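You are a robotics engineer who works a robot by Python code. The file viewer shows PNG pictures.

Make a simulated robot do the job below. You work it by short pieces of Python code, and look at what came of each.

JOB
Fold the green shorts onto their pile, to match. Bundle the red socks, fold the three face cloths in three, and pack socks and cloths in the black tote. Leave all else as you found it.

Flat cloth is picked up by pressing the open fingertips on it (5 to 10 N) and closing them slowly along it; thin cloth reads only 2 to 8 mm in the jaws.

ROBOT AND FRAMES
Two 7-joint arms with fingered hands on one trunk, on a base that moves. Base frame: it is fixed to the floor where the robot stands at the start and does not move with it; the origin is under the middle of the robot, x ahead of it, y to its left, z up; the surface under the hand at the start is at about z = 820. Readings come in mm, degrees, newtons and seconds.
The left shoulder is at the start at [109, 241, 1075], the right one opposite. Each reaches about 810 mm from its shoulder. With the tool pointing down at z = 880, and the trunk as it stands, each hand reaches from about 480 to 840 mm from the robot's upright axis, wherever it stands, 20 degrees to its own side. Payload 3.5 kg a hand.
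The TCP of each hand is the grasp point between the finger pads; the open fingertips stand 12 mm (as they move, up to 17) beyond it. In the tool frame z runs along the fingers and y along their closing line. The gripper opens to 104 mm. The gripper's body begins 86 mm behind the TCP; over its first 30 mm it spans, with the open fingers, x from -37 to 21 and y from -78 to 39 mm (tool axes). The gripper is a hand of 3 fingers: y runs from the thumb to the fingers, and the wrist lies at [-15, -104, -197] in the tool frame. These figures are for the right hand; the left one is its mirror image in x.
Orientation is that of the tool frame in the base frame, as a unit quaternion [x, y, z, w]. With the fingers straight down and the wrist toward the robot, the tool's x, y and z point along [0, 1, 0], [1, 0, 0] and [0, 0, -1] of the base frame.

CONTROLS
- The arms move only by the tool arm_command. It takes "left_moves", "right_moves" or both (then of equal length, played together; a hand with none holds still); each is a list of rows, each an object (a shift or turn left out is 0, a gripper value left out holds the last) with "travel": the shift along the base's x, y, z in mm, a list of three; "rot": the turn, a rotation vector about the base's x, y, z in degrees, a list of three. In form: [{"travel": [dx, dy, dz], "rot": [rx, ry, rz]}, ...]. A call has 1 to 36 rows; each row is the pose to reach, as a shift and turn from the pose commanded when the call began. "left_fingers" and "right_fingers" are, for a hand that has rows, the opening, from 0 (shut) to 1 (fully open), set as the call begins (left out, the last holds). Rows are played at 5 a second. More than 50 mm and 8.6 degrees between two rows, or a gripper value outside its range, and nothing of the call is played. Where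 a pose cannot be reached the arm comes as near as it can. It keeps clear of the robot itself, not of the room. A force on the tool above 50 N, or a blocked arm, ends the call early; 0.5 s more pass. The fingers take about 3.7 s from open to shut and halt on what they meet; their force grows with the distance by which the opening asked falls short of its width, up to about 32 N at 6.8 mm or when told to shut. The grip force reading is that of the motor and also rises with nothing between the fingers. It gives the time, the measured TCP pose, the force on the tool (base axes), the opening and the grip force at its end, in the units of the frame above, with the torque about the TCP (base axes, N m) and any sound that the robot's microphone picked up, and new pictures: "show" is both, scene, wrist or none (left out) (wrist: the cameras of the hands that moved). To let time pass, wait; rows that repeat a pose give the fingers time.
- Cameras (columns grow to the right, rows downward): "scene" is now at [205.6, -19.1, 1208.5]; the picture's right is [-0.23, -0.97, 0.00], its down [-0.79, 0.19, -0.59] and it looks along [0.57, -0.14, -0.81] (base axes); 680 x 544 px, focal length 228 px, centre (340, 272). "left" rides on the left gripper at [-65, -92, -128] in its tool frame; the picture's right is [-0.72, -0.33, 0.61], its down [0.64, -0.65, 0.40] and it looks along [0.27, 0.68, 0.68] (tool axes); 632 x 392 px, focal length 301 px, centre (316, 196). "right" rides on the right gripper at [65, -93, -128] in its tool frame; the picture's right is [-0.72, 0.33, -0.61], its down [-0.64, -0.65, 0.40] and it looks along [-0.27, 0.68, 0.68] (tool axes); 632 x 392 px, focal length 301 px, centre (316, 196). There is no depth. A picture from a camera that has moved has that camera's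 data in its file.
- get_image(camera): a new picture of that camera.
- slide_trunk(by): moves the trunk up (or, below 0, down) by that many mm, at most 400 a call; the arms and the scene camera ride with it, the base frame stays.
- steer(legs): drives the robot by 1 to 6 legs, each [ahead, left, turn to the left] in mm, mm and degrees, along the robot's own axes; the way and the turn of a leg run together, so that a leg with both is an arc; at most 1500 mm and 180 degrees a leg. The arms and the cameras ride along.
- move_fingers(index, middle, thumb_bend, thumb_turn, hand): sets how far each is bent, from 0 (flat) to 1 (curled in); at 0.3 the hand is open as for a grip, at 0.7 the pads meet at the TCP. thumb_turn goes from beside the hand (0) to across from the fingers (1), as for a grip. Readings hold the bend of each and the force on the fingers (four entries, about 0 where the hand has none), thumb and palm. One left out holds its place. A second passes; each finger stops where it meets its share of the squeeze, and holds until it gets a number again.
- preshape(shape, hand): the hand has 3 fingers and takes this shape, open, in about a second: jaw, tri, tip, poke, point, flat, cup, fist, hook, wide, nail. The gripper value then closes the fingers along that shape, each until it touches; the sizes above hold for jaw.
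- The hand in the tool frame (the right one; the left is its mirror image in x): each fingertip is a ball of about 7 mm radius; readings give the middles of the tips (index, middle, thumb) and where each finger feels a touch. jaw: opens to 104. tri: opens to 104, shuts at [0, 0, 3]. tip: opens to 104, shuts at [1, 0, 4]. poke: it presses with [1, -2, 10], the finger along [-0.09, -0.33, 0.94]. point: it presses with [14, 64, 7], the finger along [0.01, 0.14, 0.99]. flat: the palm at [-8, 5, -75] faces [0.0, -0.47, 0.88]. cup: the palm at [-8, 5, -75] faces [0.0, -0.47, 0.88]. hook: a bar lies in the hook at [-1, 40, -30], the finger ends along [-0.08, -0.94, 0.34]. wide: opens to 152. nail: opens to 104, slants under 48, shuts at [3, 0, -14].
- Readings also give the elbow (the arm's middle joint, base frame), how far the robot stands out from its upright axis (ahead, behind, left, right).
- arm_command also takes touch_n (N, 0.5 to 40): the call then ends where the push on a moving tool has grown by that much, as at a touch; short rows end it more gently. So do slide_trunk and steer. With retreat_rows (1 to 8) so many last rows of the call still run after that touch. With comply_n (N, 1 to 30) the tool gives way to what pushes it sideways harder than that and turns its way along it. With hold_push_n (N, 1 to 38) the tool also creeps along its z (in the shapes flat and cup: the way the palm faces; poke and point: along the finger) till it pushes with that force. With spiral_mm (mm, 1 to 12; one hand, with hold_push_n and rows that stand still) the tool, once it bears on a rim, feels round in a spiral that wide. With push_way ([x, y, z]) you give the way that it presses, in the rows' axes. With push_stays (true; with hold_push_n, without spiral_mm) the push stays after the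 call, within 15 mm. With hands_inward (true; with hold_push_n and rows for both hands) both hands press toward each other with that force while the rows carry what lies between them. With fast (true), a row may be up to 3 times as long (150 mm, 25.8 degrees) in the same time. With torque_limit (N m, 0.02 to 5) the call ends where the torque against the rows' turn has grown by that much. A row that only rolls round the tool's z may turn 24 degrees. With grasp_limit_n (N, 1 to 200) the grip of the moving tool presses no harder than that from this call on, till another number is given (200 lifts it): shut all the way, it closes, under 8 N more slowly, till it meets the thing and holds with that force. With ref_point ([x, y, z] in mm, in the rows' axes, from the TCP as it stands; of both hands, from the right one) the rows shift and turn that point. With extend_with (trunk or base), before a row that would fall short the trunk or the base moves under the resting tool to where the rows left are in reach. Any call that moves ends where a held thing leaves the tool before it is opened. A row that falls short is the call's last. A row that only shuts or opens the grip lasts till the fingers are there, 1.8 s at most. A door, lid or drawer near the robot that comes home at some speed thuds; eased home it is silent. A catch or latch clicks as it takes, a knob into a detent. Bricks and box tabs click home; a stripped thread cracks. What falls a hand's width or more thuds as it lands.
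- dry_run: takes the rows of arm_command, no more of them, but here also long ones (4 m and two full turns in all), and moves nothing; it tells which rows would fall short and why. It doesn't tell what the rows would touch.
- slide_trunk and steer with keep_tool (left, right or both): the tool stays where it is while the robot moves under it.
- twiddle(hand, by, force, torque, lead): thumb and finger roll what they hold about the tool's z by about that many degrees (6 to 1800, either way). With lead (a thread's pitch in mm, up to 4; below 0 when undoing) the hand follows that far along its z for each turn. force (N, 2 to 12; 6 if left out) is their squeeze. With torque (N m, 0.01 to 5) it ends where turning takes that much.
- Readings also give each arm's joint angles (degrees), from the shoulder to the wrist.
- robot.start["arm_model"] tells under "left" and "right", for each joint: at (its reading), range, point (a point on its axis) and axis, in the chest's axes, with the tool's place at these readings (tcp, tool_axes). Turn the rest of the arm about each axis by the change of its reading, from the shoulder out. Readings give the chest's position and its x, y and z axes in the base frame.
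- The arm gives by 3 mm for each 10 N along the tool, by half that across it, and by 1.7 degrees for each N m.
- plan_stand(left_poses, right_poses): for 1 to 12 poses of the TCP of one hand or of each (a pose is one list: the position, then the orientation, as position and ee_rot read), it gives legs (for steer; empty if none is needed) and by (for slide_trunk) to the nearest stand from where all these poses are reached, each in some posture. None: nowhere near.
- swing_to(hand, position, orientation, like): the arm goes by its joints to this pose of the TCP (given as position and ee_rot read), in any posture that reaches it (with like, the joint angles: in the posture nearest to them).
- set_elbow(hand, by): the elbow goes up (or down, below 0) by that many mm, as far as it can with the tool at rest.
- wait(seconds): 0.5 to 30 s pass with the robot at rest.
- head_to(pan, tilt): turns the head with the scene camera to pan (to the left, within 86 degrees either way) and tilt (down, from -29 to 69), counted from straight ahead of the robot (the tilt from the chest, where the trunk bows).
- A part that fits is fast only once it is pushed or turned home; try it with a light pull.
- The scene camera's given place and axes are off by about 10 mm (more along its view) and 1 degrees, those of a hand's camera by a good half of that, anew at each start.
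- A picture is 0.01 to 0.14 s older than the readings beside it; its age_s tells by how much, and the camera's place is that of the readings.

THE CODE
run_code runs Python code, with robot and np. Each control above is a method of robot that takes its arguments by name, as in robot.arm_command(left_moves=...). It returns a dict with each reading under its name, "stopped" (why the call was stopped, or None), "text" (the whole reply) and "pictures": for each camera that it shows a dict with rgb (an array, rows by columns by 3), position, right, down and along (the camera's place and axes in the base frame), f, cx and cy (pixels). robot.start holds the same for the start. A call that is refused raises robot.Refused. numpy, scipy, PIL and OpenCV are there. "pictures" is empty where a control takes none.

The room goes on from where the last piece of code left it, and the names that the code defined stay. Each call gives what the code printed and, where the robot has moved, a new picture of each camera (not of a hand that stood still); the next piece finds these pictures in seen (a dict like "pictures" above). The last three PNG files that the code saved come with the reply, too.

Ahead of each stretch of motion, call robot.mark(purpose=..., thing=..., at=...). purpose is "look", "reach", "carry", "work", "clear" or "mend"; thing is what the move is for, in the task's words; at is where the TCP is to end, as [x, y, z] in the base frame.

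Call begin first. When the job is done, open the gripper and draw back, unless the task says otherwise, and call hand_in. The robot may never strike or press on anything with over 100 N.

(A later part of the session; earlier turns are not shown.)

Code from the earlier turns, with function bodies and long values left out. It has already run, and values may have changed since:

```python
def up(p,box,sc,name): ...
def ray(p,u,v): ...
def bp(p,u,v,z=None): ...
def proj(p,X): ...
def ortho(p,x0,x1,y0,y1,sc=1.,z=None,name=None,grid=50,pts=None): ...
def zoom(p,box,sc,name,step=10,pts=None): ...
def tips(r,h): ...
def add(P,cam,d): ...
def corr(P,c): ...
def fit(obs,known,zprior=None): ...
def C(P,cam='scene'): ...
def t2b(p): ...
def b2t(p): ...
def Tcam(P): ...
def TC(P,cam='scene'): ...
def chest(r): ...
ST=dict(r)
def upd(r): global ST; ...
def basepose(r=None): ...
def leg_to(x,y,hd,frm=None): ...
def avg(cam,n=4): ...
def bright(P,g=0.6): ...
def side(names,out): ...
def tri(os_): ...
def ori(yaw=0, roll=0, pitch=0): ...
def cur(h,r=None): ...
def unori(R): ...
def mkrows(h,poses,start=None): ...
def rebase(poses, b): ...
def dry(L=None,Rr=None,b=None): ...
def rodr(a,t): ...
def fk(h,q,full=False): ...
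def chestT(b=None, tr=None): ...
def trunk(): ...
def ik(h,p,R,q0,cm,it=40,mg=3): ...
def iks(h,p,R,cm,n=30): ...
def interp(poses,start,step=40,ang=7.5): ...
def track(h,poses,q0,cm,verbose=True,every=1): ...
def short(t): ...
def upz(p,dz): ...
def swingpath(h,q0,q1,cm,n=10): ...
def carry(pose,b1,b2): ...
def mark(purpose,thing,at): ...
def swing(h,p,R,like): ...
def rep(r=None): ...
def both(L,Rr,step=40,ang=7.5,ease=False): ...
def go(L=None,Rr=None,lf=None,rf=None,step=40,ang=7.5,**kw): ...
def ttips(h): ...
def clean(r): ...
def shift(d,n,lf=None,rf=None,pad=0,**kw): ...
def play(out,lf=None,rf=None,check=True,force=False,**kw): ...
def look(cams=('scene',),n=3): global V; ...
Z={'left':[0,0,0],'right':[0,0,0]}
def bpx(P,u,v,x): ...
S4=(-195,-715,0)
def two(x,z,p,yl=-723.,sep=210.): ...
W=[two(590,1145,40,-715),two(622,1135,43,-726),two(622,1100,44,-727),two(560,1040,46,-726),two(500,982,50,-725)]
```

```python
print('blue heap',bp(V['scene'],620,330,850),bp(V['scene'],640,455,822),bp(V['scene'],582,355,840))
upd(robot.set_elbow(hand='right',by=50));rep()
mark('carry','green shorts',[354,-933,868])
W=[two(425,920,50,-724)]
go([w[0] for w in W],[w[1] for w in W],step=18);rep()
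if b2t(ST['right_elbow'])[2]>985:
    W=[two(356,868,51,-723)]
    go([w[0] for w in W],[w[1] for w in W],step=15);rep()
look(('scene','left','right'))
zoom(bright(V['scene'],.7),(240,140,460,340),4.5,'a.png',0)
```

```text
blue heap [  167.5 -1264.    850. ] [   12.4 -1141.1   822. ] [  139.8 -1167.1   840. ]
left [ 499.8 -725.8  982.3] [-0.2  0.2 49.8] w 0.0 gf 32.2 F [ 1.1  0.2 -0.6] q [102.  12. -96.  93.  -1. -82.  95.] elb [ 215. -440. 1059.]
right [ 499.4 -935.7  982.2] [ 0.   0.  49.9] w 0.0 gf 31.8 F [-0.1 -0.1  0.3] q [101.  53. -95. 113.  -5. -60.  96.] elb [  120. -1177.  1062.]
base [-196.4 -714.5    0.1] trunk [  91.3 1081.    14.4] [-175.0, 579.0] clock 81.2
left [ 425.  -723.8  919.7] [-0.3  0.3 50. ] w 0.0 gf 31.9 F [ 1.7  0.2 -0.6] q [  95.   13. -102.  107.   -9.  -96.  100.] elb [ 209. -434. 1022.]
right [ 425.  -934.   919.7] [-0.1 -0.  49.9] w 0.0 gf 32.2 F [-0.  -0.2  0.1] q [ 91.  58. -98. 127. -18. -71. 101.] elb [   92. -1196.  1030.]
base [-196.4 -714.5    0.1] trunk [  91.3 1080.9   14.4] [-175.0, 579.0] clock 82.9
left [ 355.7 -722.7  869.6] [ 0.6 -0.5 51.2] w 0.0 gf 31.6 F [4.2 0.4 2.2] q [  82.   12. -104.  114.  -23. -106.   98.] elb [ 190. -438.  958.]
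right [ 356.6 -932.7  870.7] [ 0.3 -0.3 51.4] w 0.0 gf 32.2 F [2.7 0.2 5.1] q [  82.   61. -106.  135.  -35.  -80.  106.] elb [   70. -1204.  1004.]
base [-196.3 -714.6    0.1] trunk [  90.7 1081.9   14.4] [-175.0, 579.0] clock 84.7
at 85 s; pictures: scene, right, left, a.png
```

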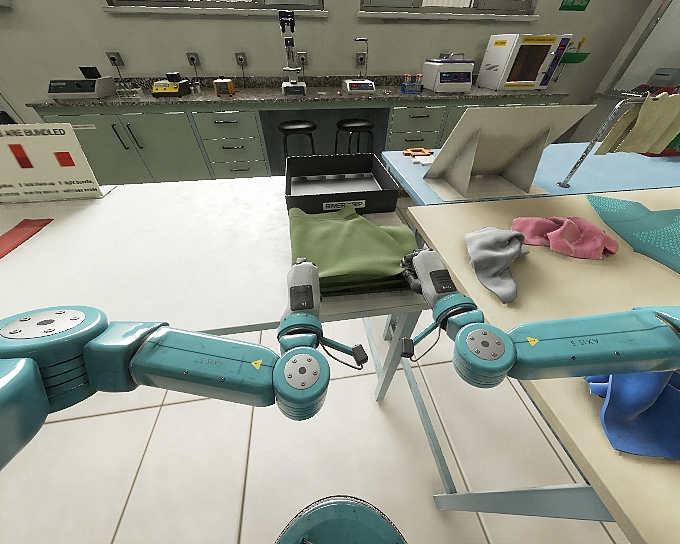

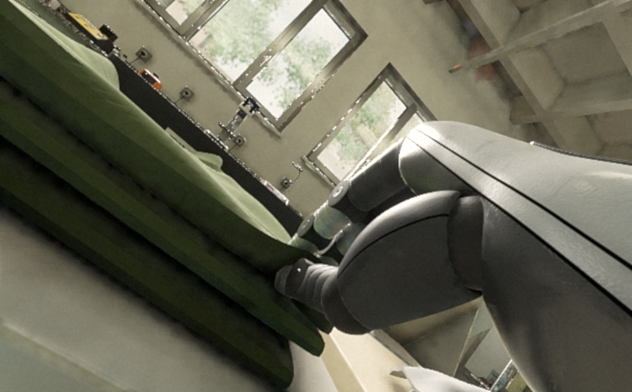

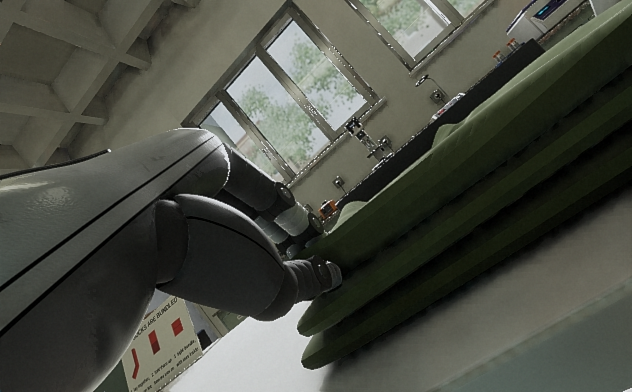

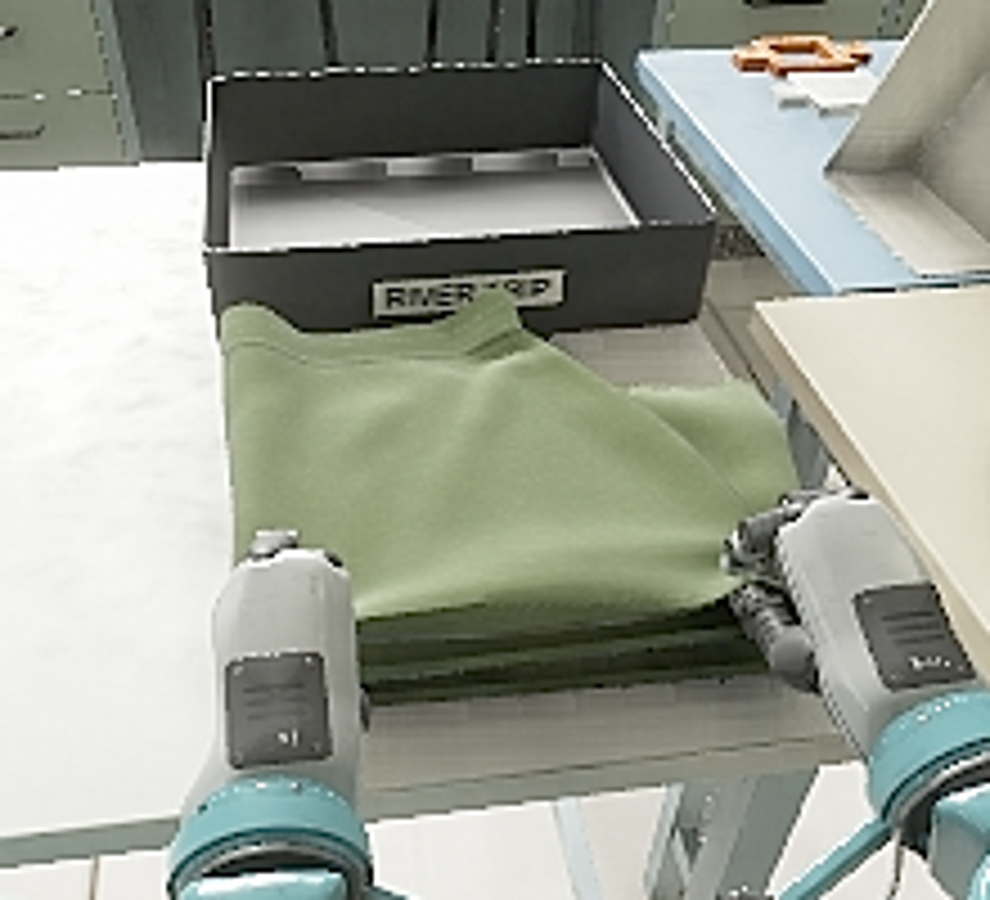

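```python
mark('clear','green shorts',[310,-933,900])
shift({'left':[-8,0,10],'right':[-8,0,11]},4,lf=.22,rf=.22,pad=1);rep()
W=[two(318,882,50,-723),two(330,950,35,-690,230)]
go([w[0] for w in W],[w[1] for w in W],step=[12,25]);rep()
look(('scene','left','right'))
zoom(bright(V['scene'],.7),(260,170,450,320),5,'a.png',0)
ortho(V['scene'],280,700,-1050,-620,2,z=862,name='b.png',grid=50)
```

```text
left [ 347.7 -722.6  878.1] [ 0.5 -0.4 50.9] w 24.5 gf 0.0 F [ 1.2  1.3 -0.2] q [  77.   13.  -98.  116.  -28. -106.   91.] elb [ 178. -434.  935.]
right [ 347.9 -932.8  878.9] [ 0.1 -0.2 50.9] w 25.6 gf 0.1 F [ 0.2 -0.2  0.1] q [  82.   62. -105.  138.  -34.  -81.  104.] elb [   66. -1208.  1007.]
base [-196.4 -714.5    0.1] trunk [  91.1 1081.3   14.4] [-175.0, 579.0] clock 86.1
DRY: right hand would fall short: row 4, 5, 6, 7 (row 4: joint 4 at its end (1 is at the shoulder); short by 15.0 mm and 3.0 degrees; the last pose is in reach with the trunk moved by 50.0 mm; with extend_with the robot looks for a place from which the rows are in reach)
left fingertips at the last pose, as now bent (base frame): [[47.0, -777.0, 958.0], [54.0, -761.0, 958.0], [20.0, -758.0, 936.0]]
right fingertips at the last pose, as now bent (base frame): [[-38.0, -977.0, 957.0], [-44.0, -993.0, 958.0], [-70.0, -970.0, 936.0]]
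Traceback (most recent call last):
  File "code44", line 5, in <module>
    go([w[0] for w in W],[w[1] for w in W],step=[12,25]);rep()
    ~~^^^^^^^^^^^^^^^^^^^^^^^^^^^^^^^^^^^^^^^^^^^^^^^^^^
  File "code20", line 30, in go
    return play(both(L,Rr,step,ang),lf,rf,**kw)
  File "code21", line 17, in play
    if not force: raise RuntimeError('not played')
                  ^^^^^^^^^^^^^^^^^^^^^^^^^^^^^^^^
RuntimeError: not played
at 86 s; pictures: scene, right, left
```

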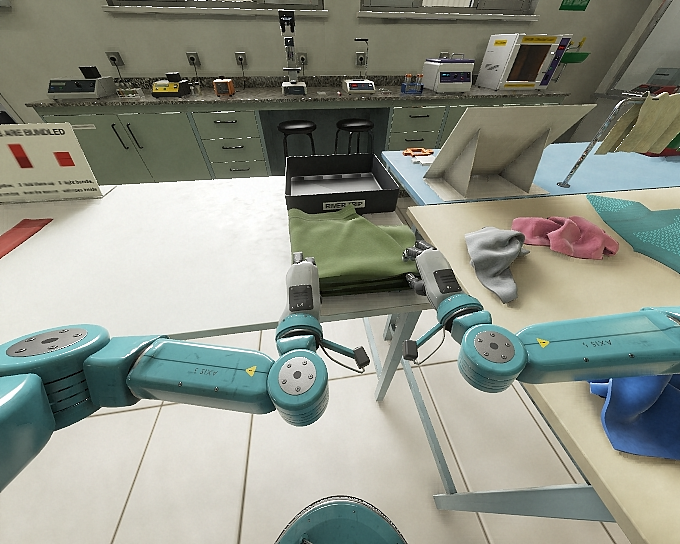

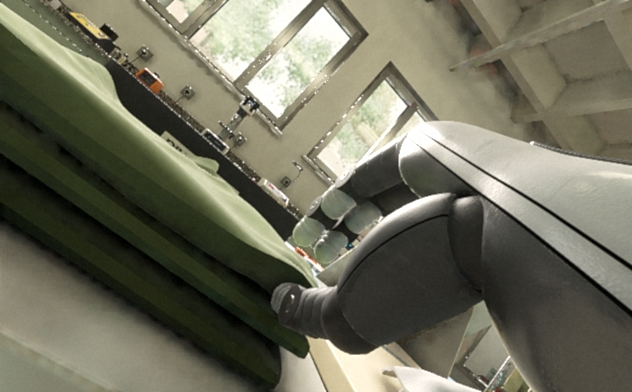

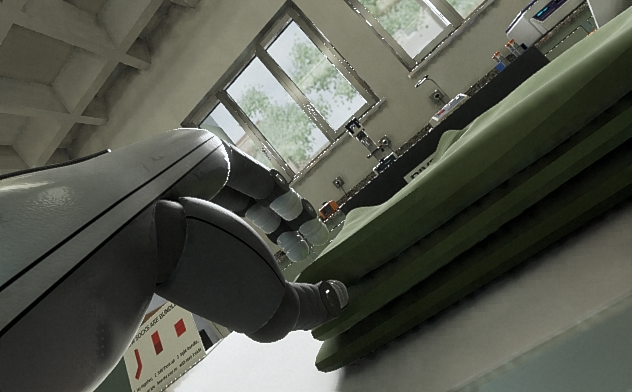

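```python
W=[two(336,884,46,-723),two(342,915,38,-718,212),two(400,975,15,-640,280)]
go([w[0] for w in W],[w[1] for w in W],lf=.38,rf=.38,step=[8,16,32]);rep()
look(('scene','left','right'))
zoom(bright(V['scene'],.7),(260,170,450,320),5,'a.png',0)
ortho(V['scene'],280,700,-1050,-620,2,z=864,name='b.png',grid=50)
```

```text
left [ 399.6 -640.   975.6] [-0.2 -0.2 15.1] w 38.2 gf 0.0 F [ 0.7 -0.2 -0.2] q [  88.   22.  -59.  112.   31. -102.   64.] elb [ 194. -381. 1011.]
right [ 400.  -920.3  975.6] [ 0.1 -0.  15.3] w 40.3 gf 0.0 F [-0.4  0.2 -0.3] q [113.  54. -88. 120.  50. -76.  71.] elb [  114. -1180.  1108.]
base [-196.4 -714.5    0.1] trunk [  91.  1081.6   14.4] [-175.0, 579.0] clock 88.4
at 88 s; pictures: scene, right, left, a.png, b.png
```

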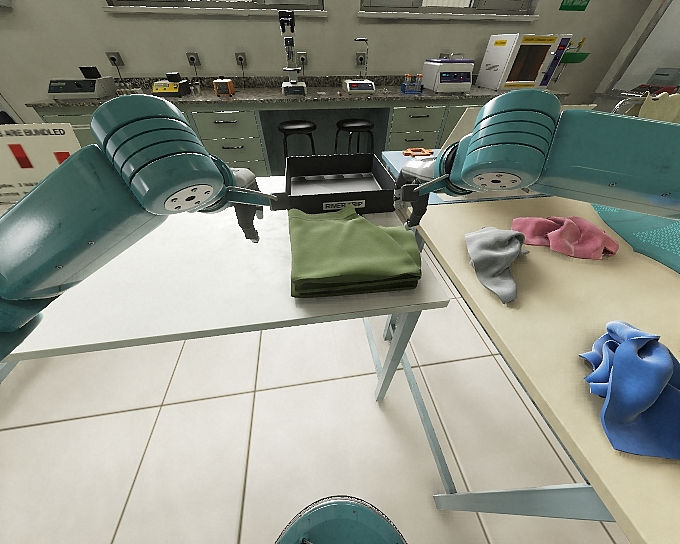

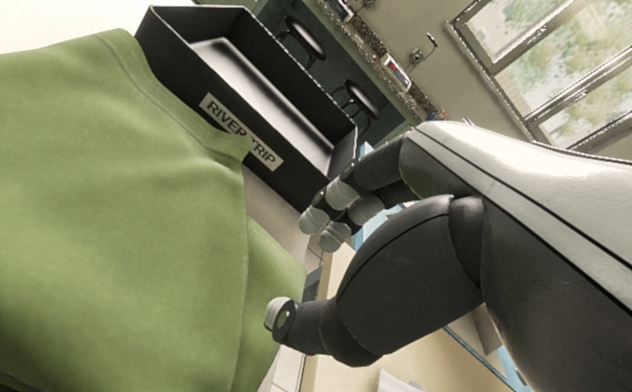

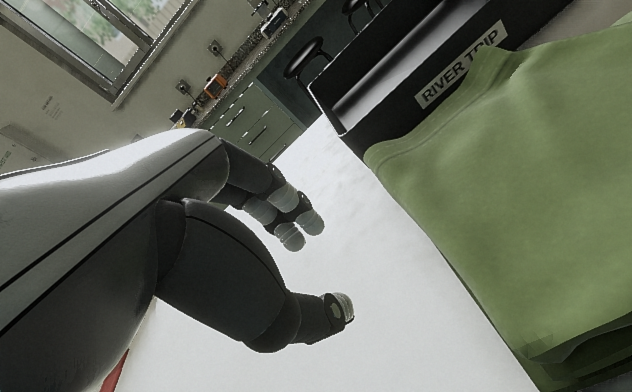

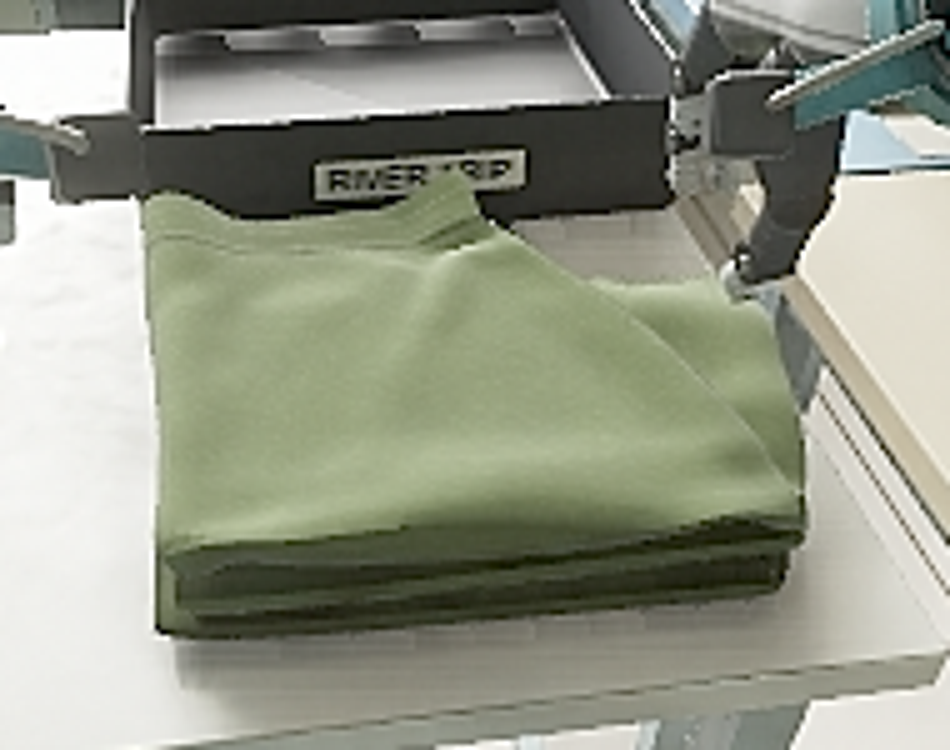

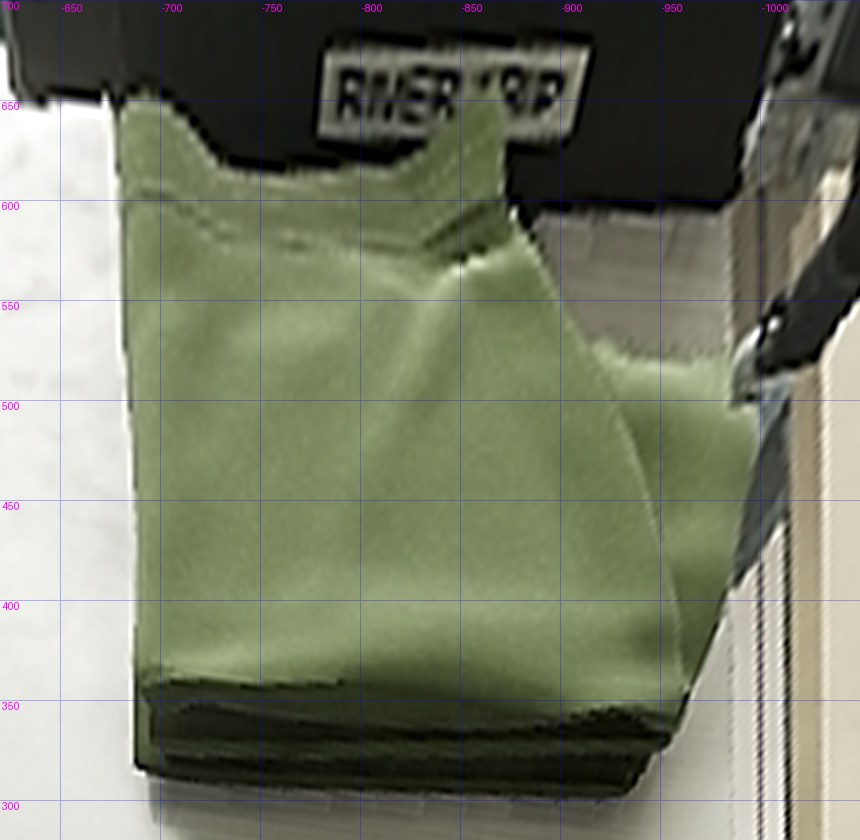

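```python
qL0=ST['left_joint angles'];qR0=ST['right_joint angles']
Lp=[([462,428,835],ori(-57)),([420,330,950],ori(-57)),([412,150,950],ori(-57)),([462,239,842],ori(-57))]
Rp=[([728,276,835],ori(0)),([686,178,950],ori(0)),([676,-3,950],ori(0)),([724,86,842],ori(0))]
for b in ((0,130,25),(-30,130,15),(0,180,20),(-40,150,25),(0,200,10)):
    print(b,short(dry(Lp,Rp,b)))
b=(-20,160,20)
track('left',Lp,qL0,chestT(b));track('right',Rp,qR0,chestT(b));
```

```text
(0, 130, 25) every row is in reach
(-30, 130, 15) right hand would fall short: row 1 (row 1: the arm is stretched; short by 7.0 mm and 1.0 degrees; another posture of the arm reaches the last pose; wi
(0, 180, 20) every row is in reach
(-40, 150, 25) every row is in reach
(0, 200, 10) every row is in reach
l 0 [462 428 835] [-57.   0.  -0.] [ 80.9  36.3 -65.4  96.2  86.9 -67.6 -24.5] err 0 0 elb [174.8 654.6 984.8]
l 1 [420 330 950] [-57.   0.  -0.] [ 93.8  28.2 -63.5 109.8  86.9 -76.2   1.9] err 0 0 elb [ 219.3  630.8 1038.4]
l 2 [412 150 950] [-57.   0.  -0.] [ 99.9   0.2 -72.5 101.1  74.7 -73.7  22.9] err 0 0 elb [ 293.8  501.9 1061.9]
l 3 [462 239 842] [-57.   0.  -0.] [ 88.   13.2 -77.7  97.1  72.4 -63.1   4.3] err 0 0 elb [259.4 561.9 998. ]
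r 0 [728 276 835] [ 0.  0. -0.] [100.4  13.7 -91.9  54.1  54.4 -69.   68.4] err 0 0 elb [ 461.8   33.4 1055. ]
r 1 [686 178 950] [ 0.  0. -0.] [111.9  36.5 -88.   86.3  60.9 -83.8  70. ] err 0 0 elb [ 461.1  -87.3 1111.3]
r 2 [676  -3 950] [ 0.  0. -0.] [112.2  66.5 -86.7 101.5  64.7 -78.3  56.1] err 0 0 elb [ 392.9 -227.8 1098.1]
r 3 [724  86 842] [ 0.  0. -0.] [101.6  48.3 -92.9  85.3  55.2 -66.7  65.6] err 0 0 elb [ 444.8 -146.2 1064.5]
at 88 s; pictures: scene
```

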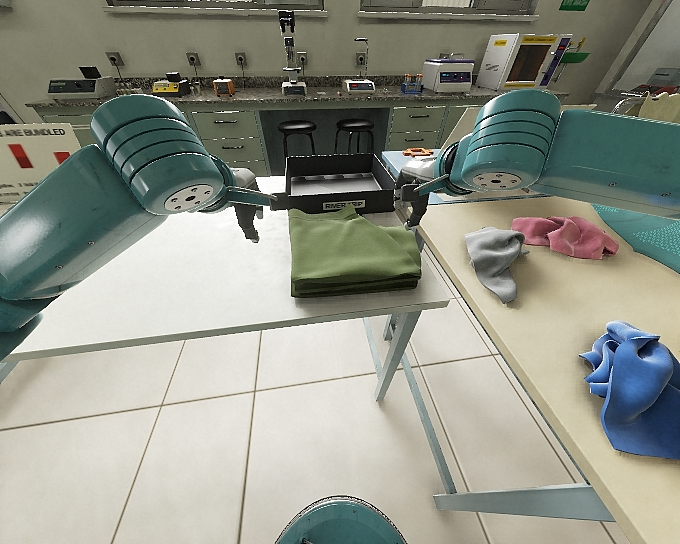

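```python
S5=(0,190,14)
print(short(dry(Lp,Rp,S5)))
mark('reach','red socks',[560,410,975])
upd(robot.steer(legs=[leg_to(*S5)]));rep()
look(('scene','left','right'))
ortho(V['scene'],330,1000,-50,800,1.4,z=825,name='a.png',grid=50)
```

```text
every row is in reach
left [544.7 408.1 975.4] [14.9 -0.2 15.2] w 38.2 gf 0.1 F [ 0.3  0.5 -0.5] q [  88.   22.  -59.  112.   31. -102.   64.] elb [ 279.  606. 1011.]
right [617.4 137.8 975.4] [15.   0.  15.4] w 40.3 gf 0.0 F [ 0.  -0.1  0. ] q [113.  54. -88. 120.  50. -76.  71.] elb [ 409. -187. 1108.]
base [-10.  183.2  15.1] trunk [  88.8 1081.6   14.4] [-176.0, 578.0] clock 93.2
at 93 s; pictures: scene, right, left, a.png
```

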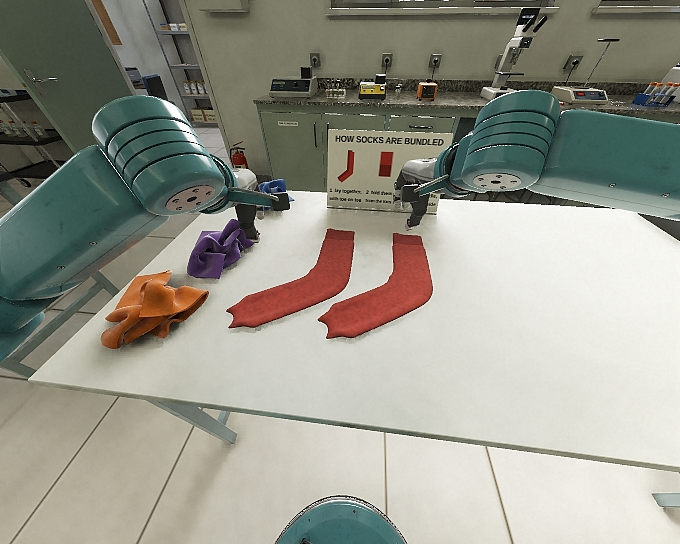

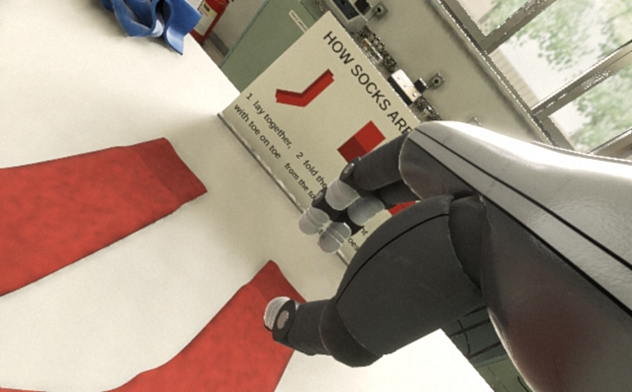

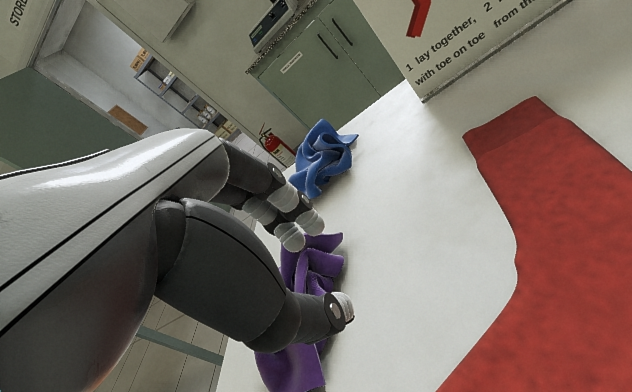

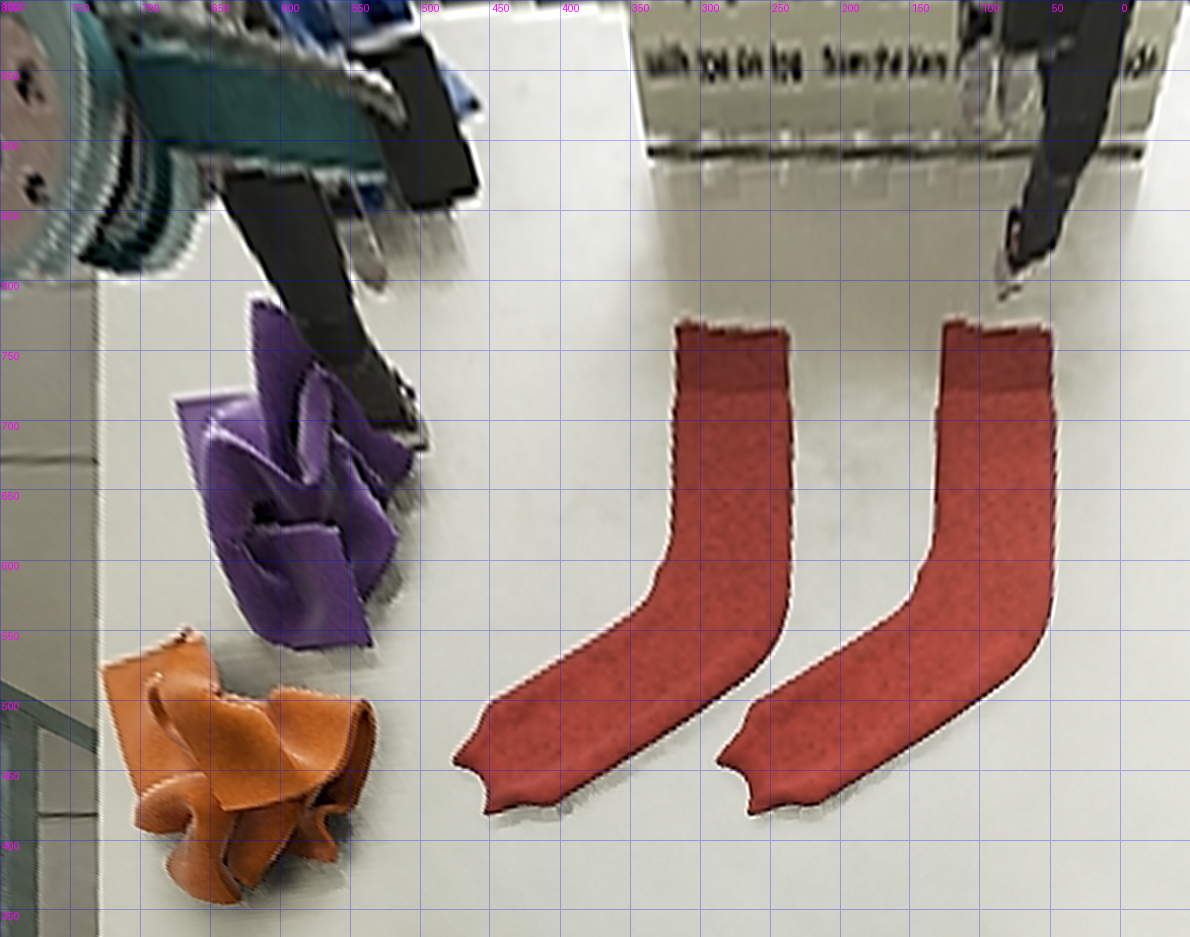

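```python
mark('reach','red socks',[730,277,834])
go([([470,426,900],ori(-45,0,0)),([461,428,860],ori(-57,0,-2)),([461,428,835],ori(-57,0,-2))],[([715,260,900],ori(3,0,2)),([730,277,860],ori(0,0,-2)),([730,277,835],ori(0,0,-2))],lf=.3,rf=.3,step=[35,22,12],ang=8)
rep()
shift(Z,4,hold_push_n=7);rep()
shift(Z,6,lf=0,rf=0,hold_push_n=7);rep()
```

```text
left [460.7 428.7 834.6] [-57.1   0.2  -1.9] w 31.3 gf 0.1 F [1.3 0.9 0.6] q [ 73.  40. -57. 106.  80. -73. -17.] elb [197. 672. 963.]
right [730.1 277.5 835.3] [ 0.2 -0.1 -2. ] w 29.5 gf 0.0 F [-0.3  0.5  0.7] q [100.   7. -89.  48.  56. -68.  62.] elb [ 452.   50. 1052.]
base [-10.  183.5  15.1] trunk [  89.  1081.3   14.4] [-176.0, 578.0] clock 96.5
left [460.9 428.3 833.7] [-57.1   0.3  -1.4] w 30.2 gf 0.0 F [0.8 0.7 7.4] q [ 73.  40. -56. 105.  80. -73. -17.] elb [196. 673. 962.]
right [730.3 277.7 833. ] [ 0.2 -0.  -1.7] w 30.2 gf 0.0 F [-0.2 -0.2  6.8] q [ 99.   7. -89.  47.  56. -68.  62.] elb [ 452.   50. 1051.]
base [-10.  183.5  15.1] trunk [  88.1 1081.5   14.3] [-176.0, 578.0] clock 97.6
left [461.  428.5 833.1] [-56.9   0.5  -1.7] w 0.0 gf 31.6 F [0.9 0.6 8.6] q [ 73.  40. -57. 106.  79. -73. -17.] elb [196. 672. 962.]
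right [729.5 278.  832.5] [ 0.2 -0.  -1.8] w 0.0 gf 32.0 F [-0.4  0.1  6.2] q [ 99.   7. -89.  47.  56. -68.  62.] elb [ 451.   51. 1050.]
base [-10.  183.5  15.1] trunk [  88.1 1081.4   14.3] [-176.0, 578.0] clock 100.7
at 101 s; pictures: scene, right, left
```

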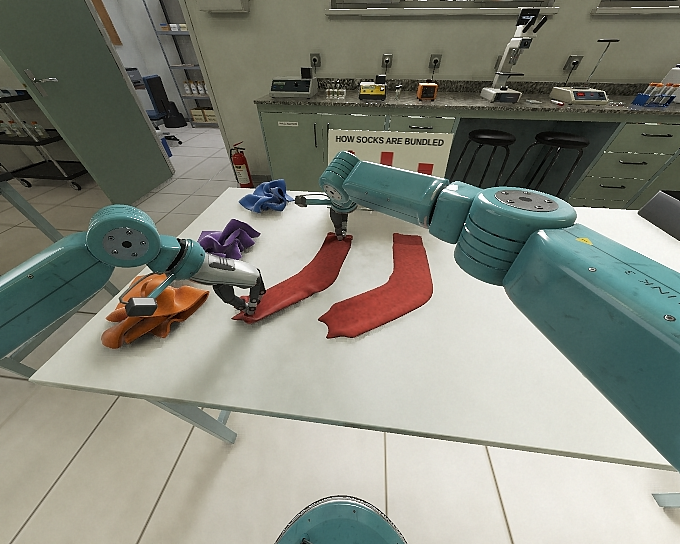

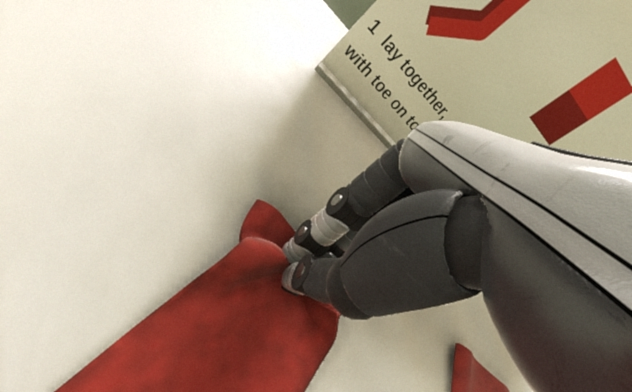

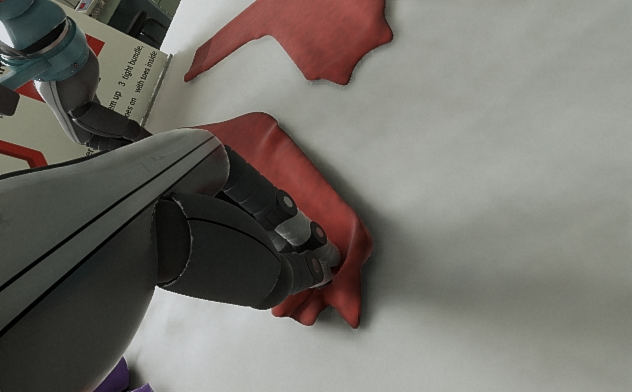

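```python
mark('carry','red socks',[720,88,845])
go([([445,385,885],ori(-57)),([418,300,968],ori(-57)),([412,150,968],ori(-57))],[([702,243,885],ori(0)),([672,158,968],ori(0)),([666,8,968],ori(0))],step=[16,22,30])
rep()
look(('scene','left','right'))
zoom(bright(V['scene'],.8),(270,150,500,350),4,'a.png',10)
```

```text
left [411.6 150.5 964. ] [-56.8  -0.3  -0.3] w 0.0 gf 31.6 F [ 1.6  0.5 -0.8] q [ 94.  -1. -65. 105.  69. -84.  27.] elb [ 328.  493. 1037.]
right [666.1   8.4 962.9] [-0.2  0.1 -0.4] w 0.0 gf 32.3 F [0.7 0.7 0.4] q [109.  61. -81. 101.  65. -81.  55.] elb [ 387. -215. 1096.]
base [-10.1 183.6  15.1] trunk [  89.2 1081.6   14.4] [-176.0, 578.0] clock 104.6
at 106 s; pictures: scene, right, left, a.png
```

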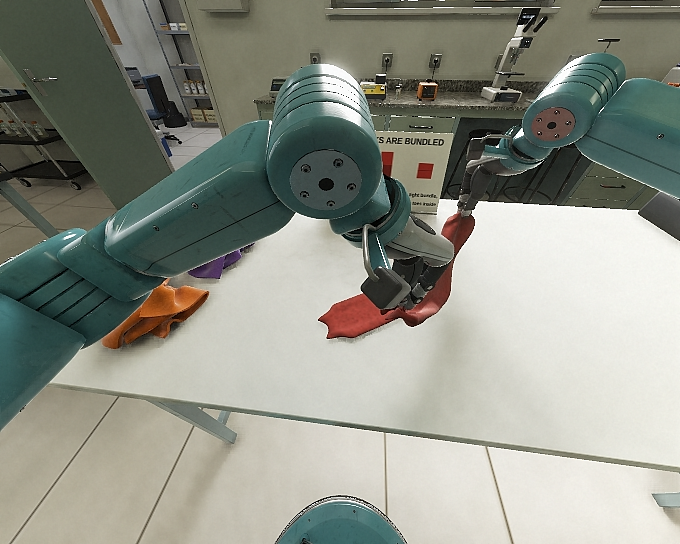

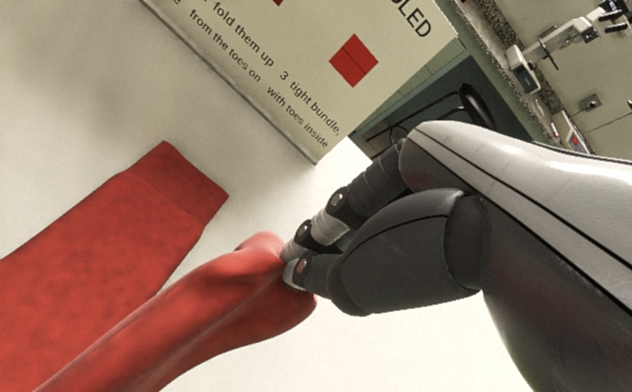

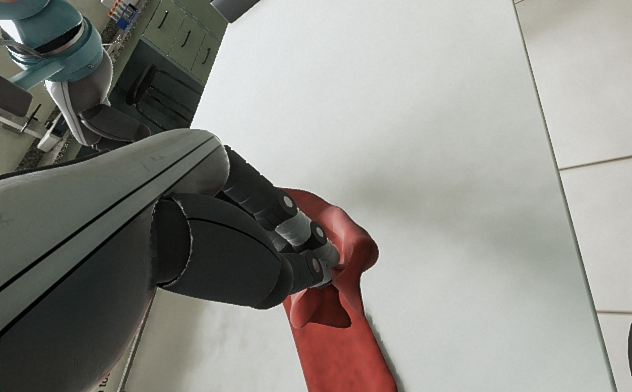

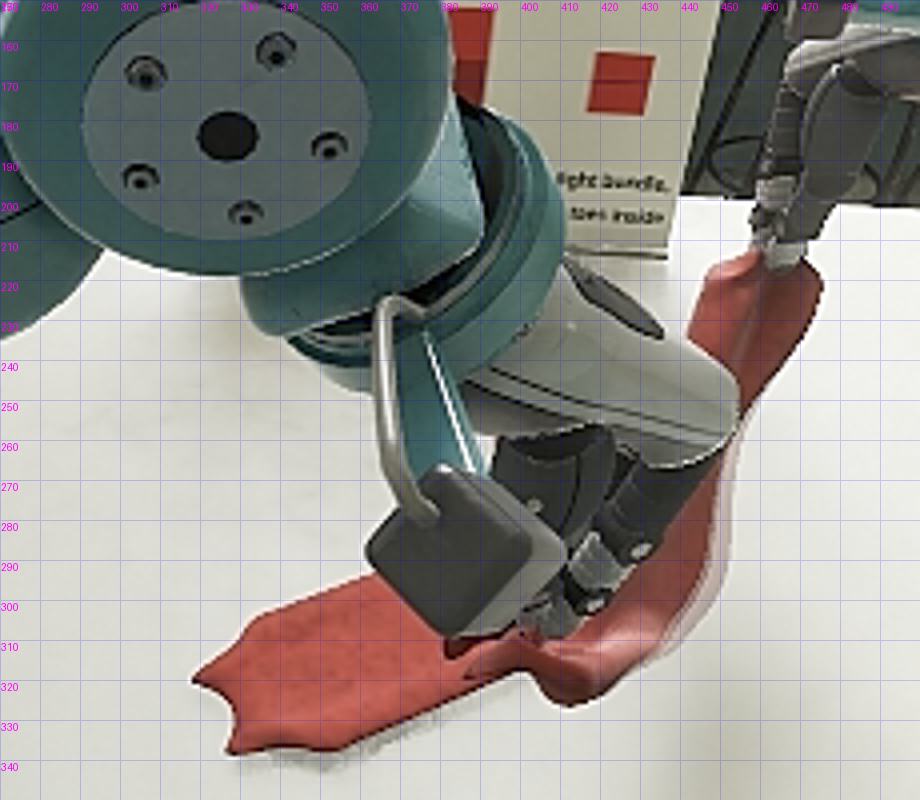

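```python
go([([414,152,936],ori(-57)),([462,236,845],ori(-57))],[([669,8,936],ori(0)),([720,89,845],ori(0))],step=[14,16])
rep()
look(('scene','left','right'))
ortho(V['scene'],380,820,0,340,2,z=828,name='a.png',grid=50)
```

```text
left [461.7 235.6 844.7] [-57.2  -0.1  -0.1] w 0.0 gf 31.7 F [1.1 0.  0.6] q [ 81.  15. -70. 103.  65. -71.   9.] elb [286. 567. 968.]
right [720.   88.3 845.7] [-0.2  0.2  0.1] w 0.0 gf 31.9 F [-0.3  0.3  0.7] q [ 98.  44. -87.  84.  53. -68.  62.] elb [ 434. -140. 1053.]
base [-10.  183.5  15.1] trunk [  88.5 1082.5   14.3] [-176.0, 578.0] clock 109.0
at 109 s; pictures: scene, right, left, a.png
```

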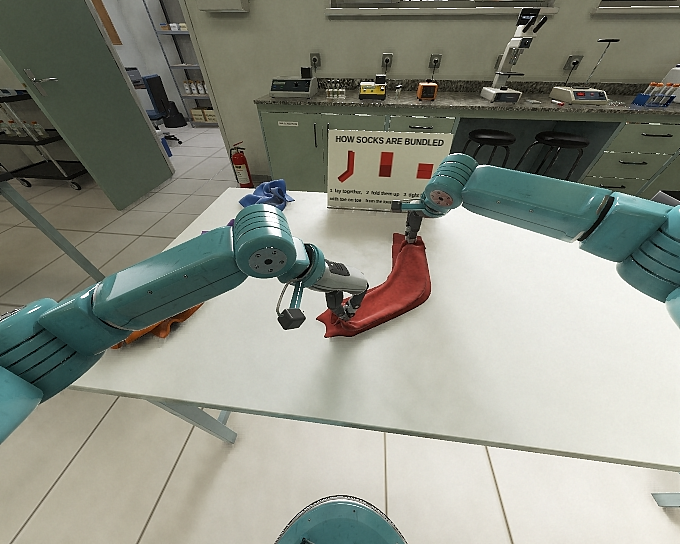

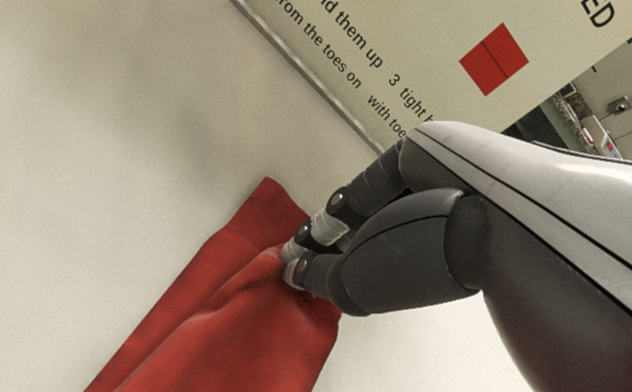

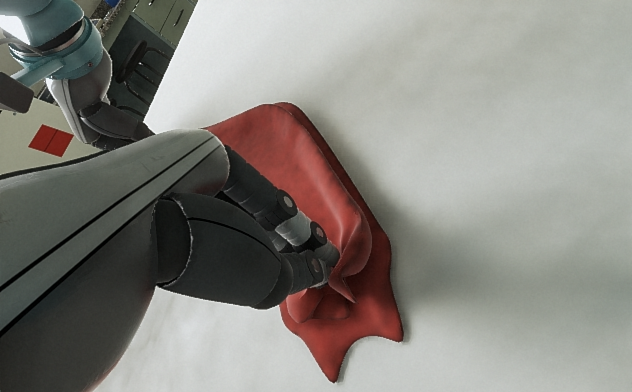

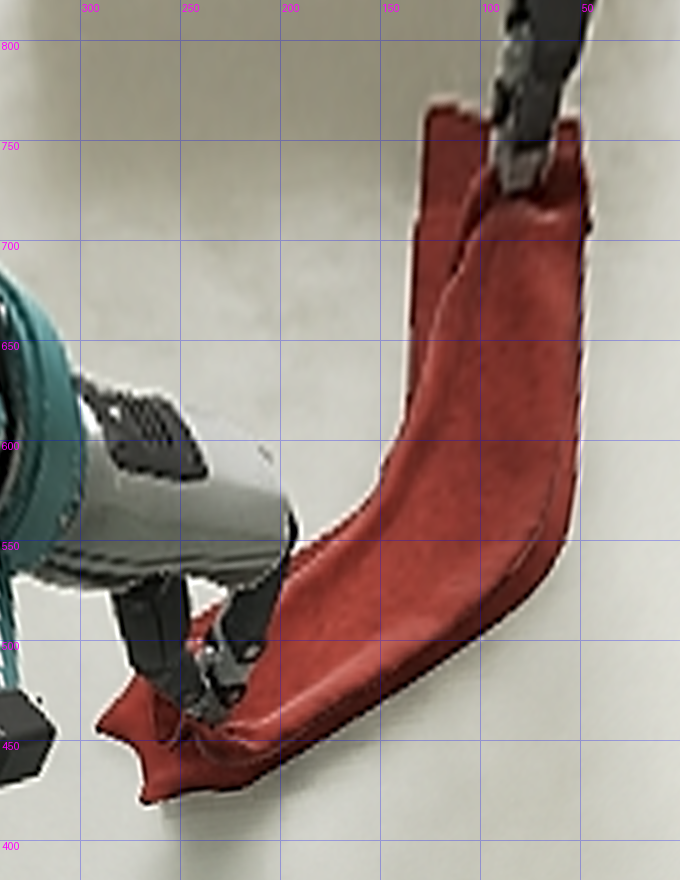

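```python
mark('clear','red socks',[730,89,880])
shift({'left':[-5,8,-5],'right':[10,0,-6]},5,lf=.36,rf=.36,pad=1);rep()
mark('reach','red socks',[466,234,885])
go([([455,250,880],ori(-57)),([430,430,950],ori(-35)),([430,480,965],ori(-20))],[([728,89,878],ori(0)),([590,140,905],ori(-30)),([480,215,890],ori(-52,0,-1))],step=[14,40,36],ang=8)
rep()
look(('scene','left','right'))
ortho(V['scene'],380,820,0,340,2,z=830,name='t1.png',grid=50)
ortho(V['right'],380,820,0,340,2,z=830,name='t2.png',grid=50);side(['t1.png','t2.png'],'a.png')
```

```text
left [457.3 243.8 839.9] [-57.2  -0.1  -0. ] w 38.9 gf 0.2 F [ 1.1 -0.1 -0.3] q [ 80.  17. -70. 105.  64. -70.   9.] elb [281. 575. 965.]
right [730.6  88.9 840. ] [-0.2  0.1  0.2] w 38.5 gf 0.1 F [-0.3  0.2  1. ] q [ 99.  42. -89.  81.  54. -66.  62.] elb [ 437. -133. 1055.]
base [-10.  183.5  15.1] trunk [  88.8 1082.1   14.3] [-176.0, 578.0] clock 110.5
left [429.7 479.9 964.7] [-20.   -0.3   0. ] w 38.9 gf 0.1 F [ 0.8  0.4 -0.1] q [ 88.  52. -52. 123.  76. -84.  30.] elb [ 165.  713. 1037.]
right [479.6 214.  890. ] [-51.9  -0.3  -0.9] w 38.5 gf 0.1 F [0.9 0.7 2.6] q [ 121.   13. -106.  106.   89. -108.  156.] elb [ 447.   17. 1157.]
base [-10.  183.5  15.1] trunk [  88.4 1083.4   14.3] [-176.0, 578.0] clock 113.3
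at 113 s; pictures: scene, right, left, a.png
```

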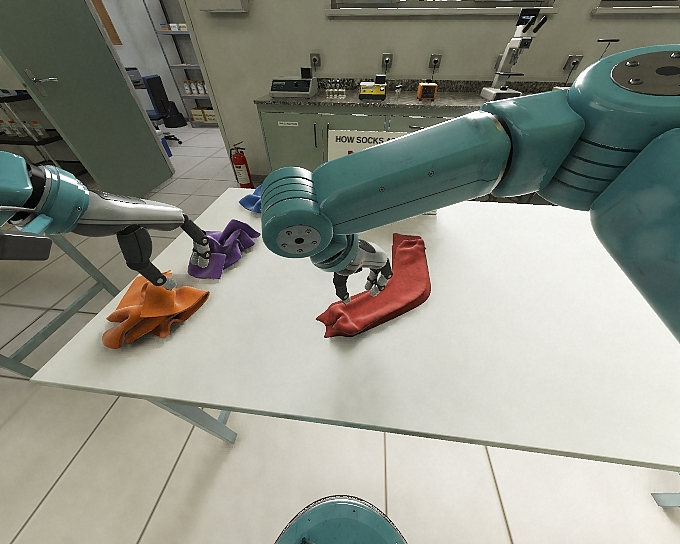

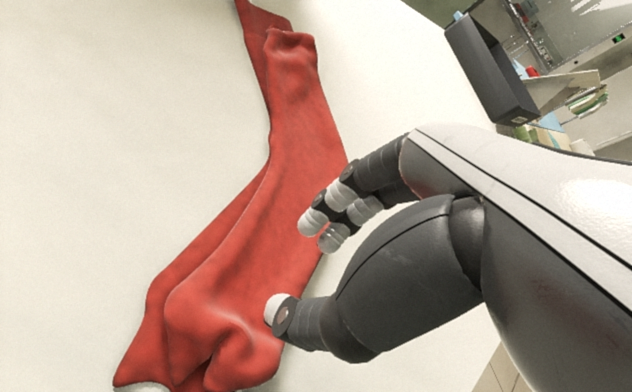

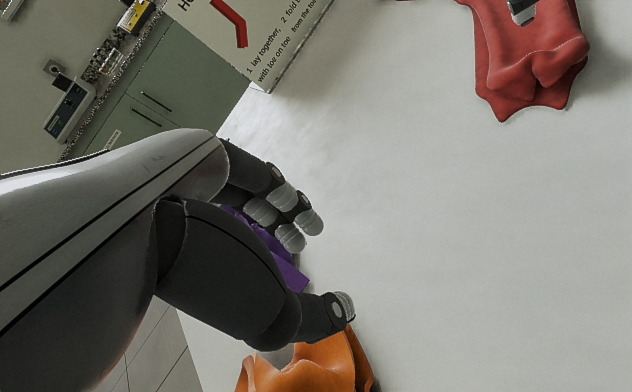

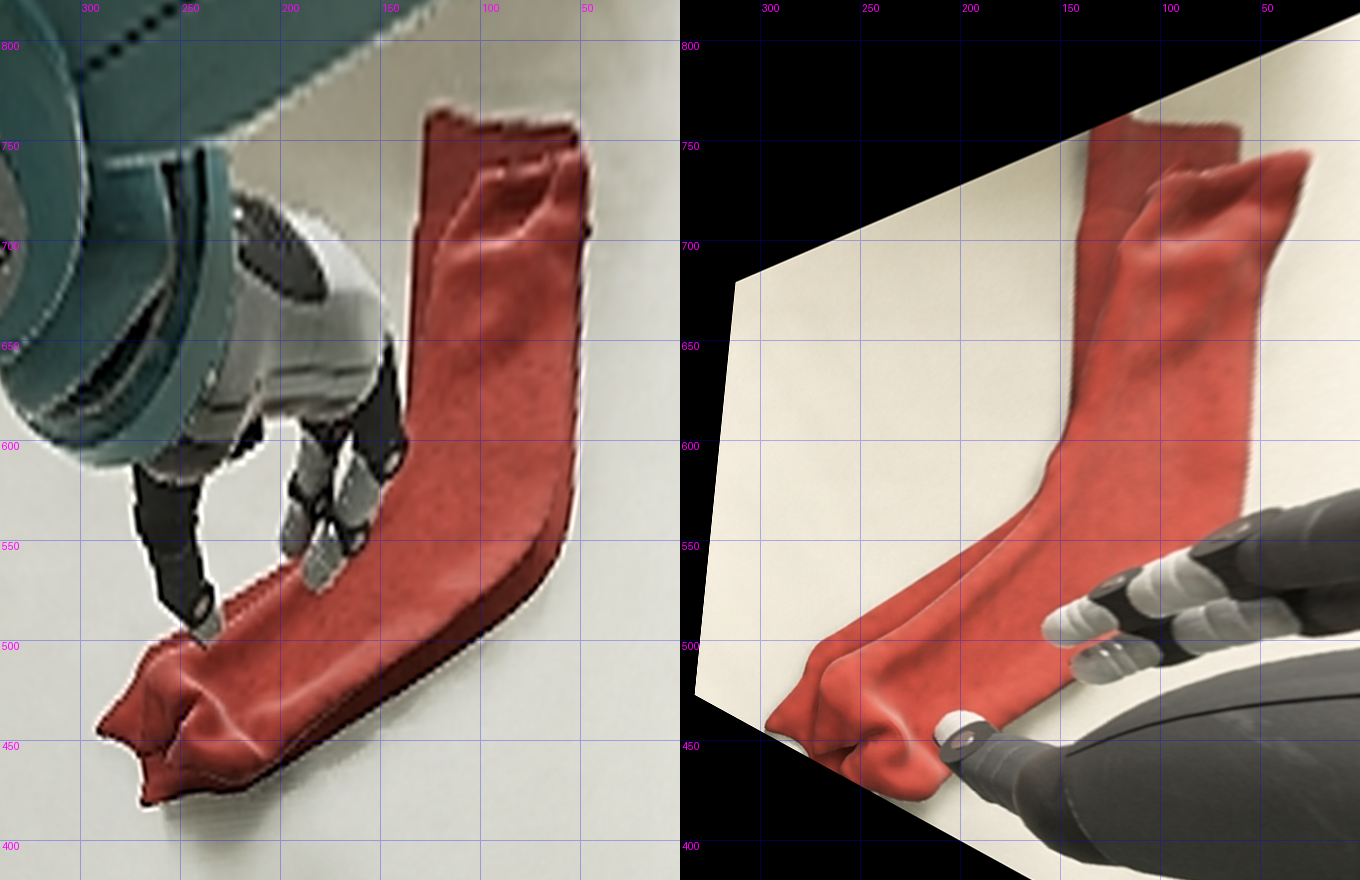

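```python
mark('reach','red socks',[467,236,835])
go(None,[([469,233,862],ori(-50,0,-2)),([467,236,837],ori(-50,0,-2))],rf=.42,step=[16,12])
ZR={'right':[0,0,0]};ZL={'left':[0,0,0]}
shift(ZR,4,hold_push_n=9);rep()
shift(ZR,8,rf=0,hold_push_n=9);rep()
mark('work','red socks',[712,88,852])
go(None,[([500,196,885],ori(-45)),([570,112,962],ori(-25))],step=[14,18]);rep()
look(('scene','left','right'))
zoom(bright(V['scene'],.8),(290,180,480,350),5,'a.png',0)
```

```text
left [429.4 479.9 964.8] [-20.   -0.3   0. ] w 38.9 gf 0.1 F [0.7 1.1 0.3] q [ 88.  52. -52. 123.  76. -84.  30.] elb [ 167.  713. 1036.]
right [467.5 236.5 835. ] [-50.    0.4  -2. ] w 43.9 gf 0.1 F [0.1 0.5 9.2] q [ 118.    8. -112.  105.   86. -100.  160.] elb [ 447.   46. 1137.]
base [-10.  183.5  15.1] trunk [  88.8 1081.3   14.4] [-176.0, 578.0] clock 116.0
left [429.4 479.9 964.9] [-20.   -0.3   0. ] w 38.9 gf 0.1 F [ 0.5 -0.1  0.1] q [ 88.  52. -52. 123.  76. -84.  30.] elb [ 167.  713. 1036.]
right [467.1 237.  834.8] [-49.9   0.5  -2.2] w 0.0 gf 32.2 F [0.7 1.6 9.2] q [ 118.    8. -112.  105.   86. -100.  160.] elb [ 447.   45. 1136.]
base [-10.  183.5  15.1] trunk [  88.8 1081.3   14.4] [-176.0, 578.0] clock 120.0
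left [429.7 480.2 964.6] [-20.   -0.3   0. ] w 38.9 gf 0.0 F [ 0.4  0.3 -0.1] q [ 88.  52. -52. 123.  76. -84.  30.] elb [ 165.  713. 1037.]
right [570.1 112.1 959.4] [-25.2   0.1   0.1] w 0.0 gf 32.7 F [0.2 0.6 1.5] q [ 137.   39. -114.  115.   77.  -91.  112.] elb [ 410. -126. 1205.]
base [-10.  183.5  15.1] trunk [  88.3 1083.8   14.2] [-176.0, 578.0] clock 123.4
at 124 s; pictures: scene, right, a.png
```

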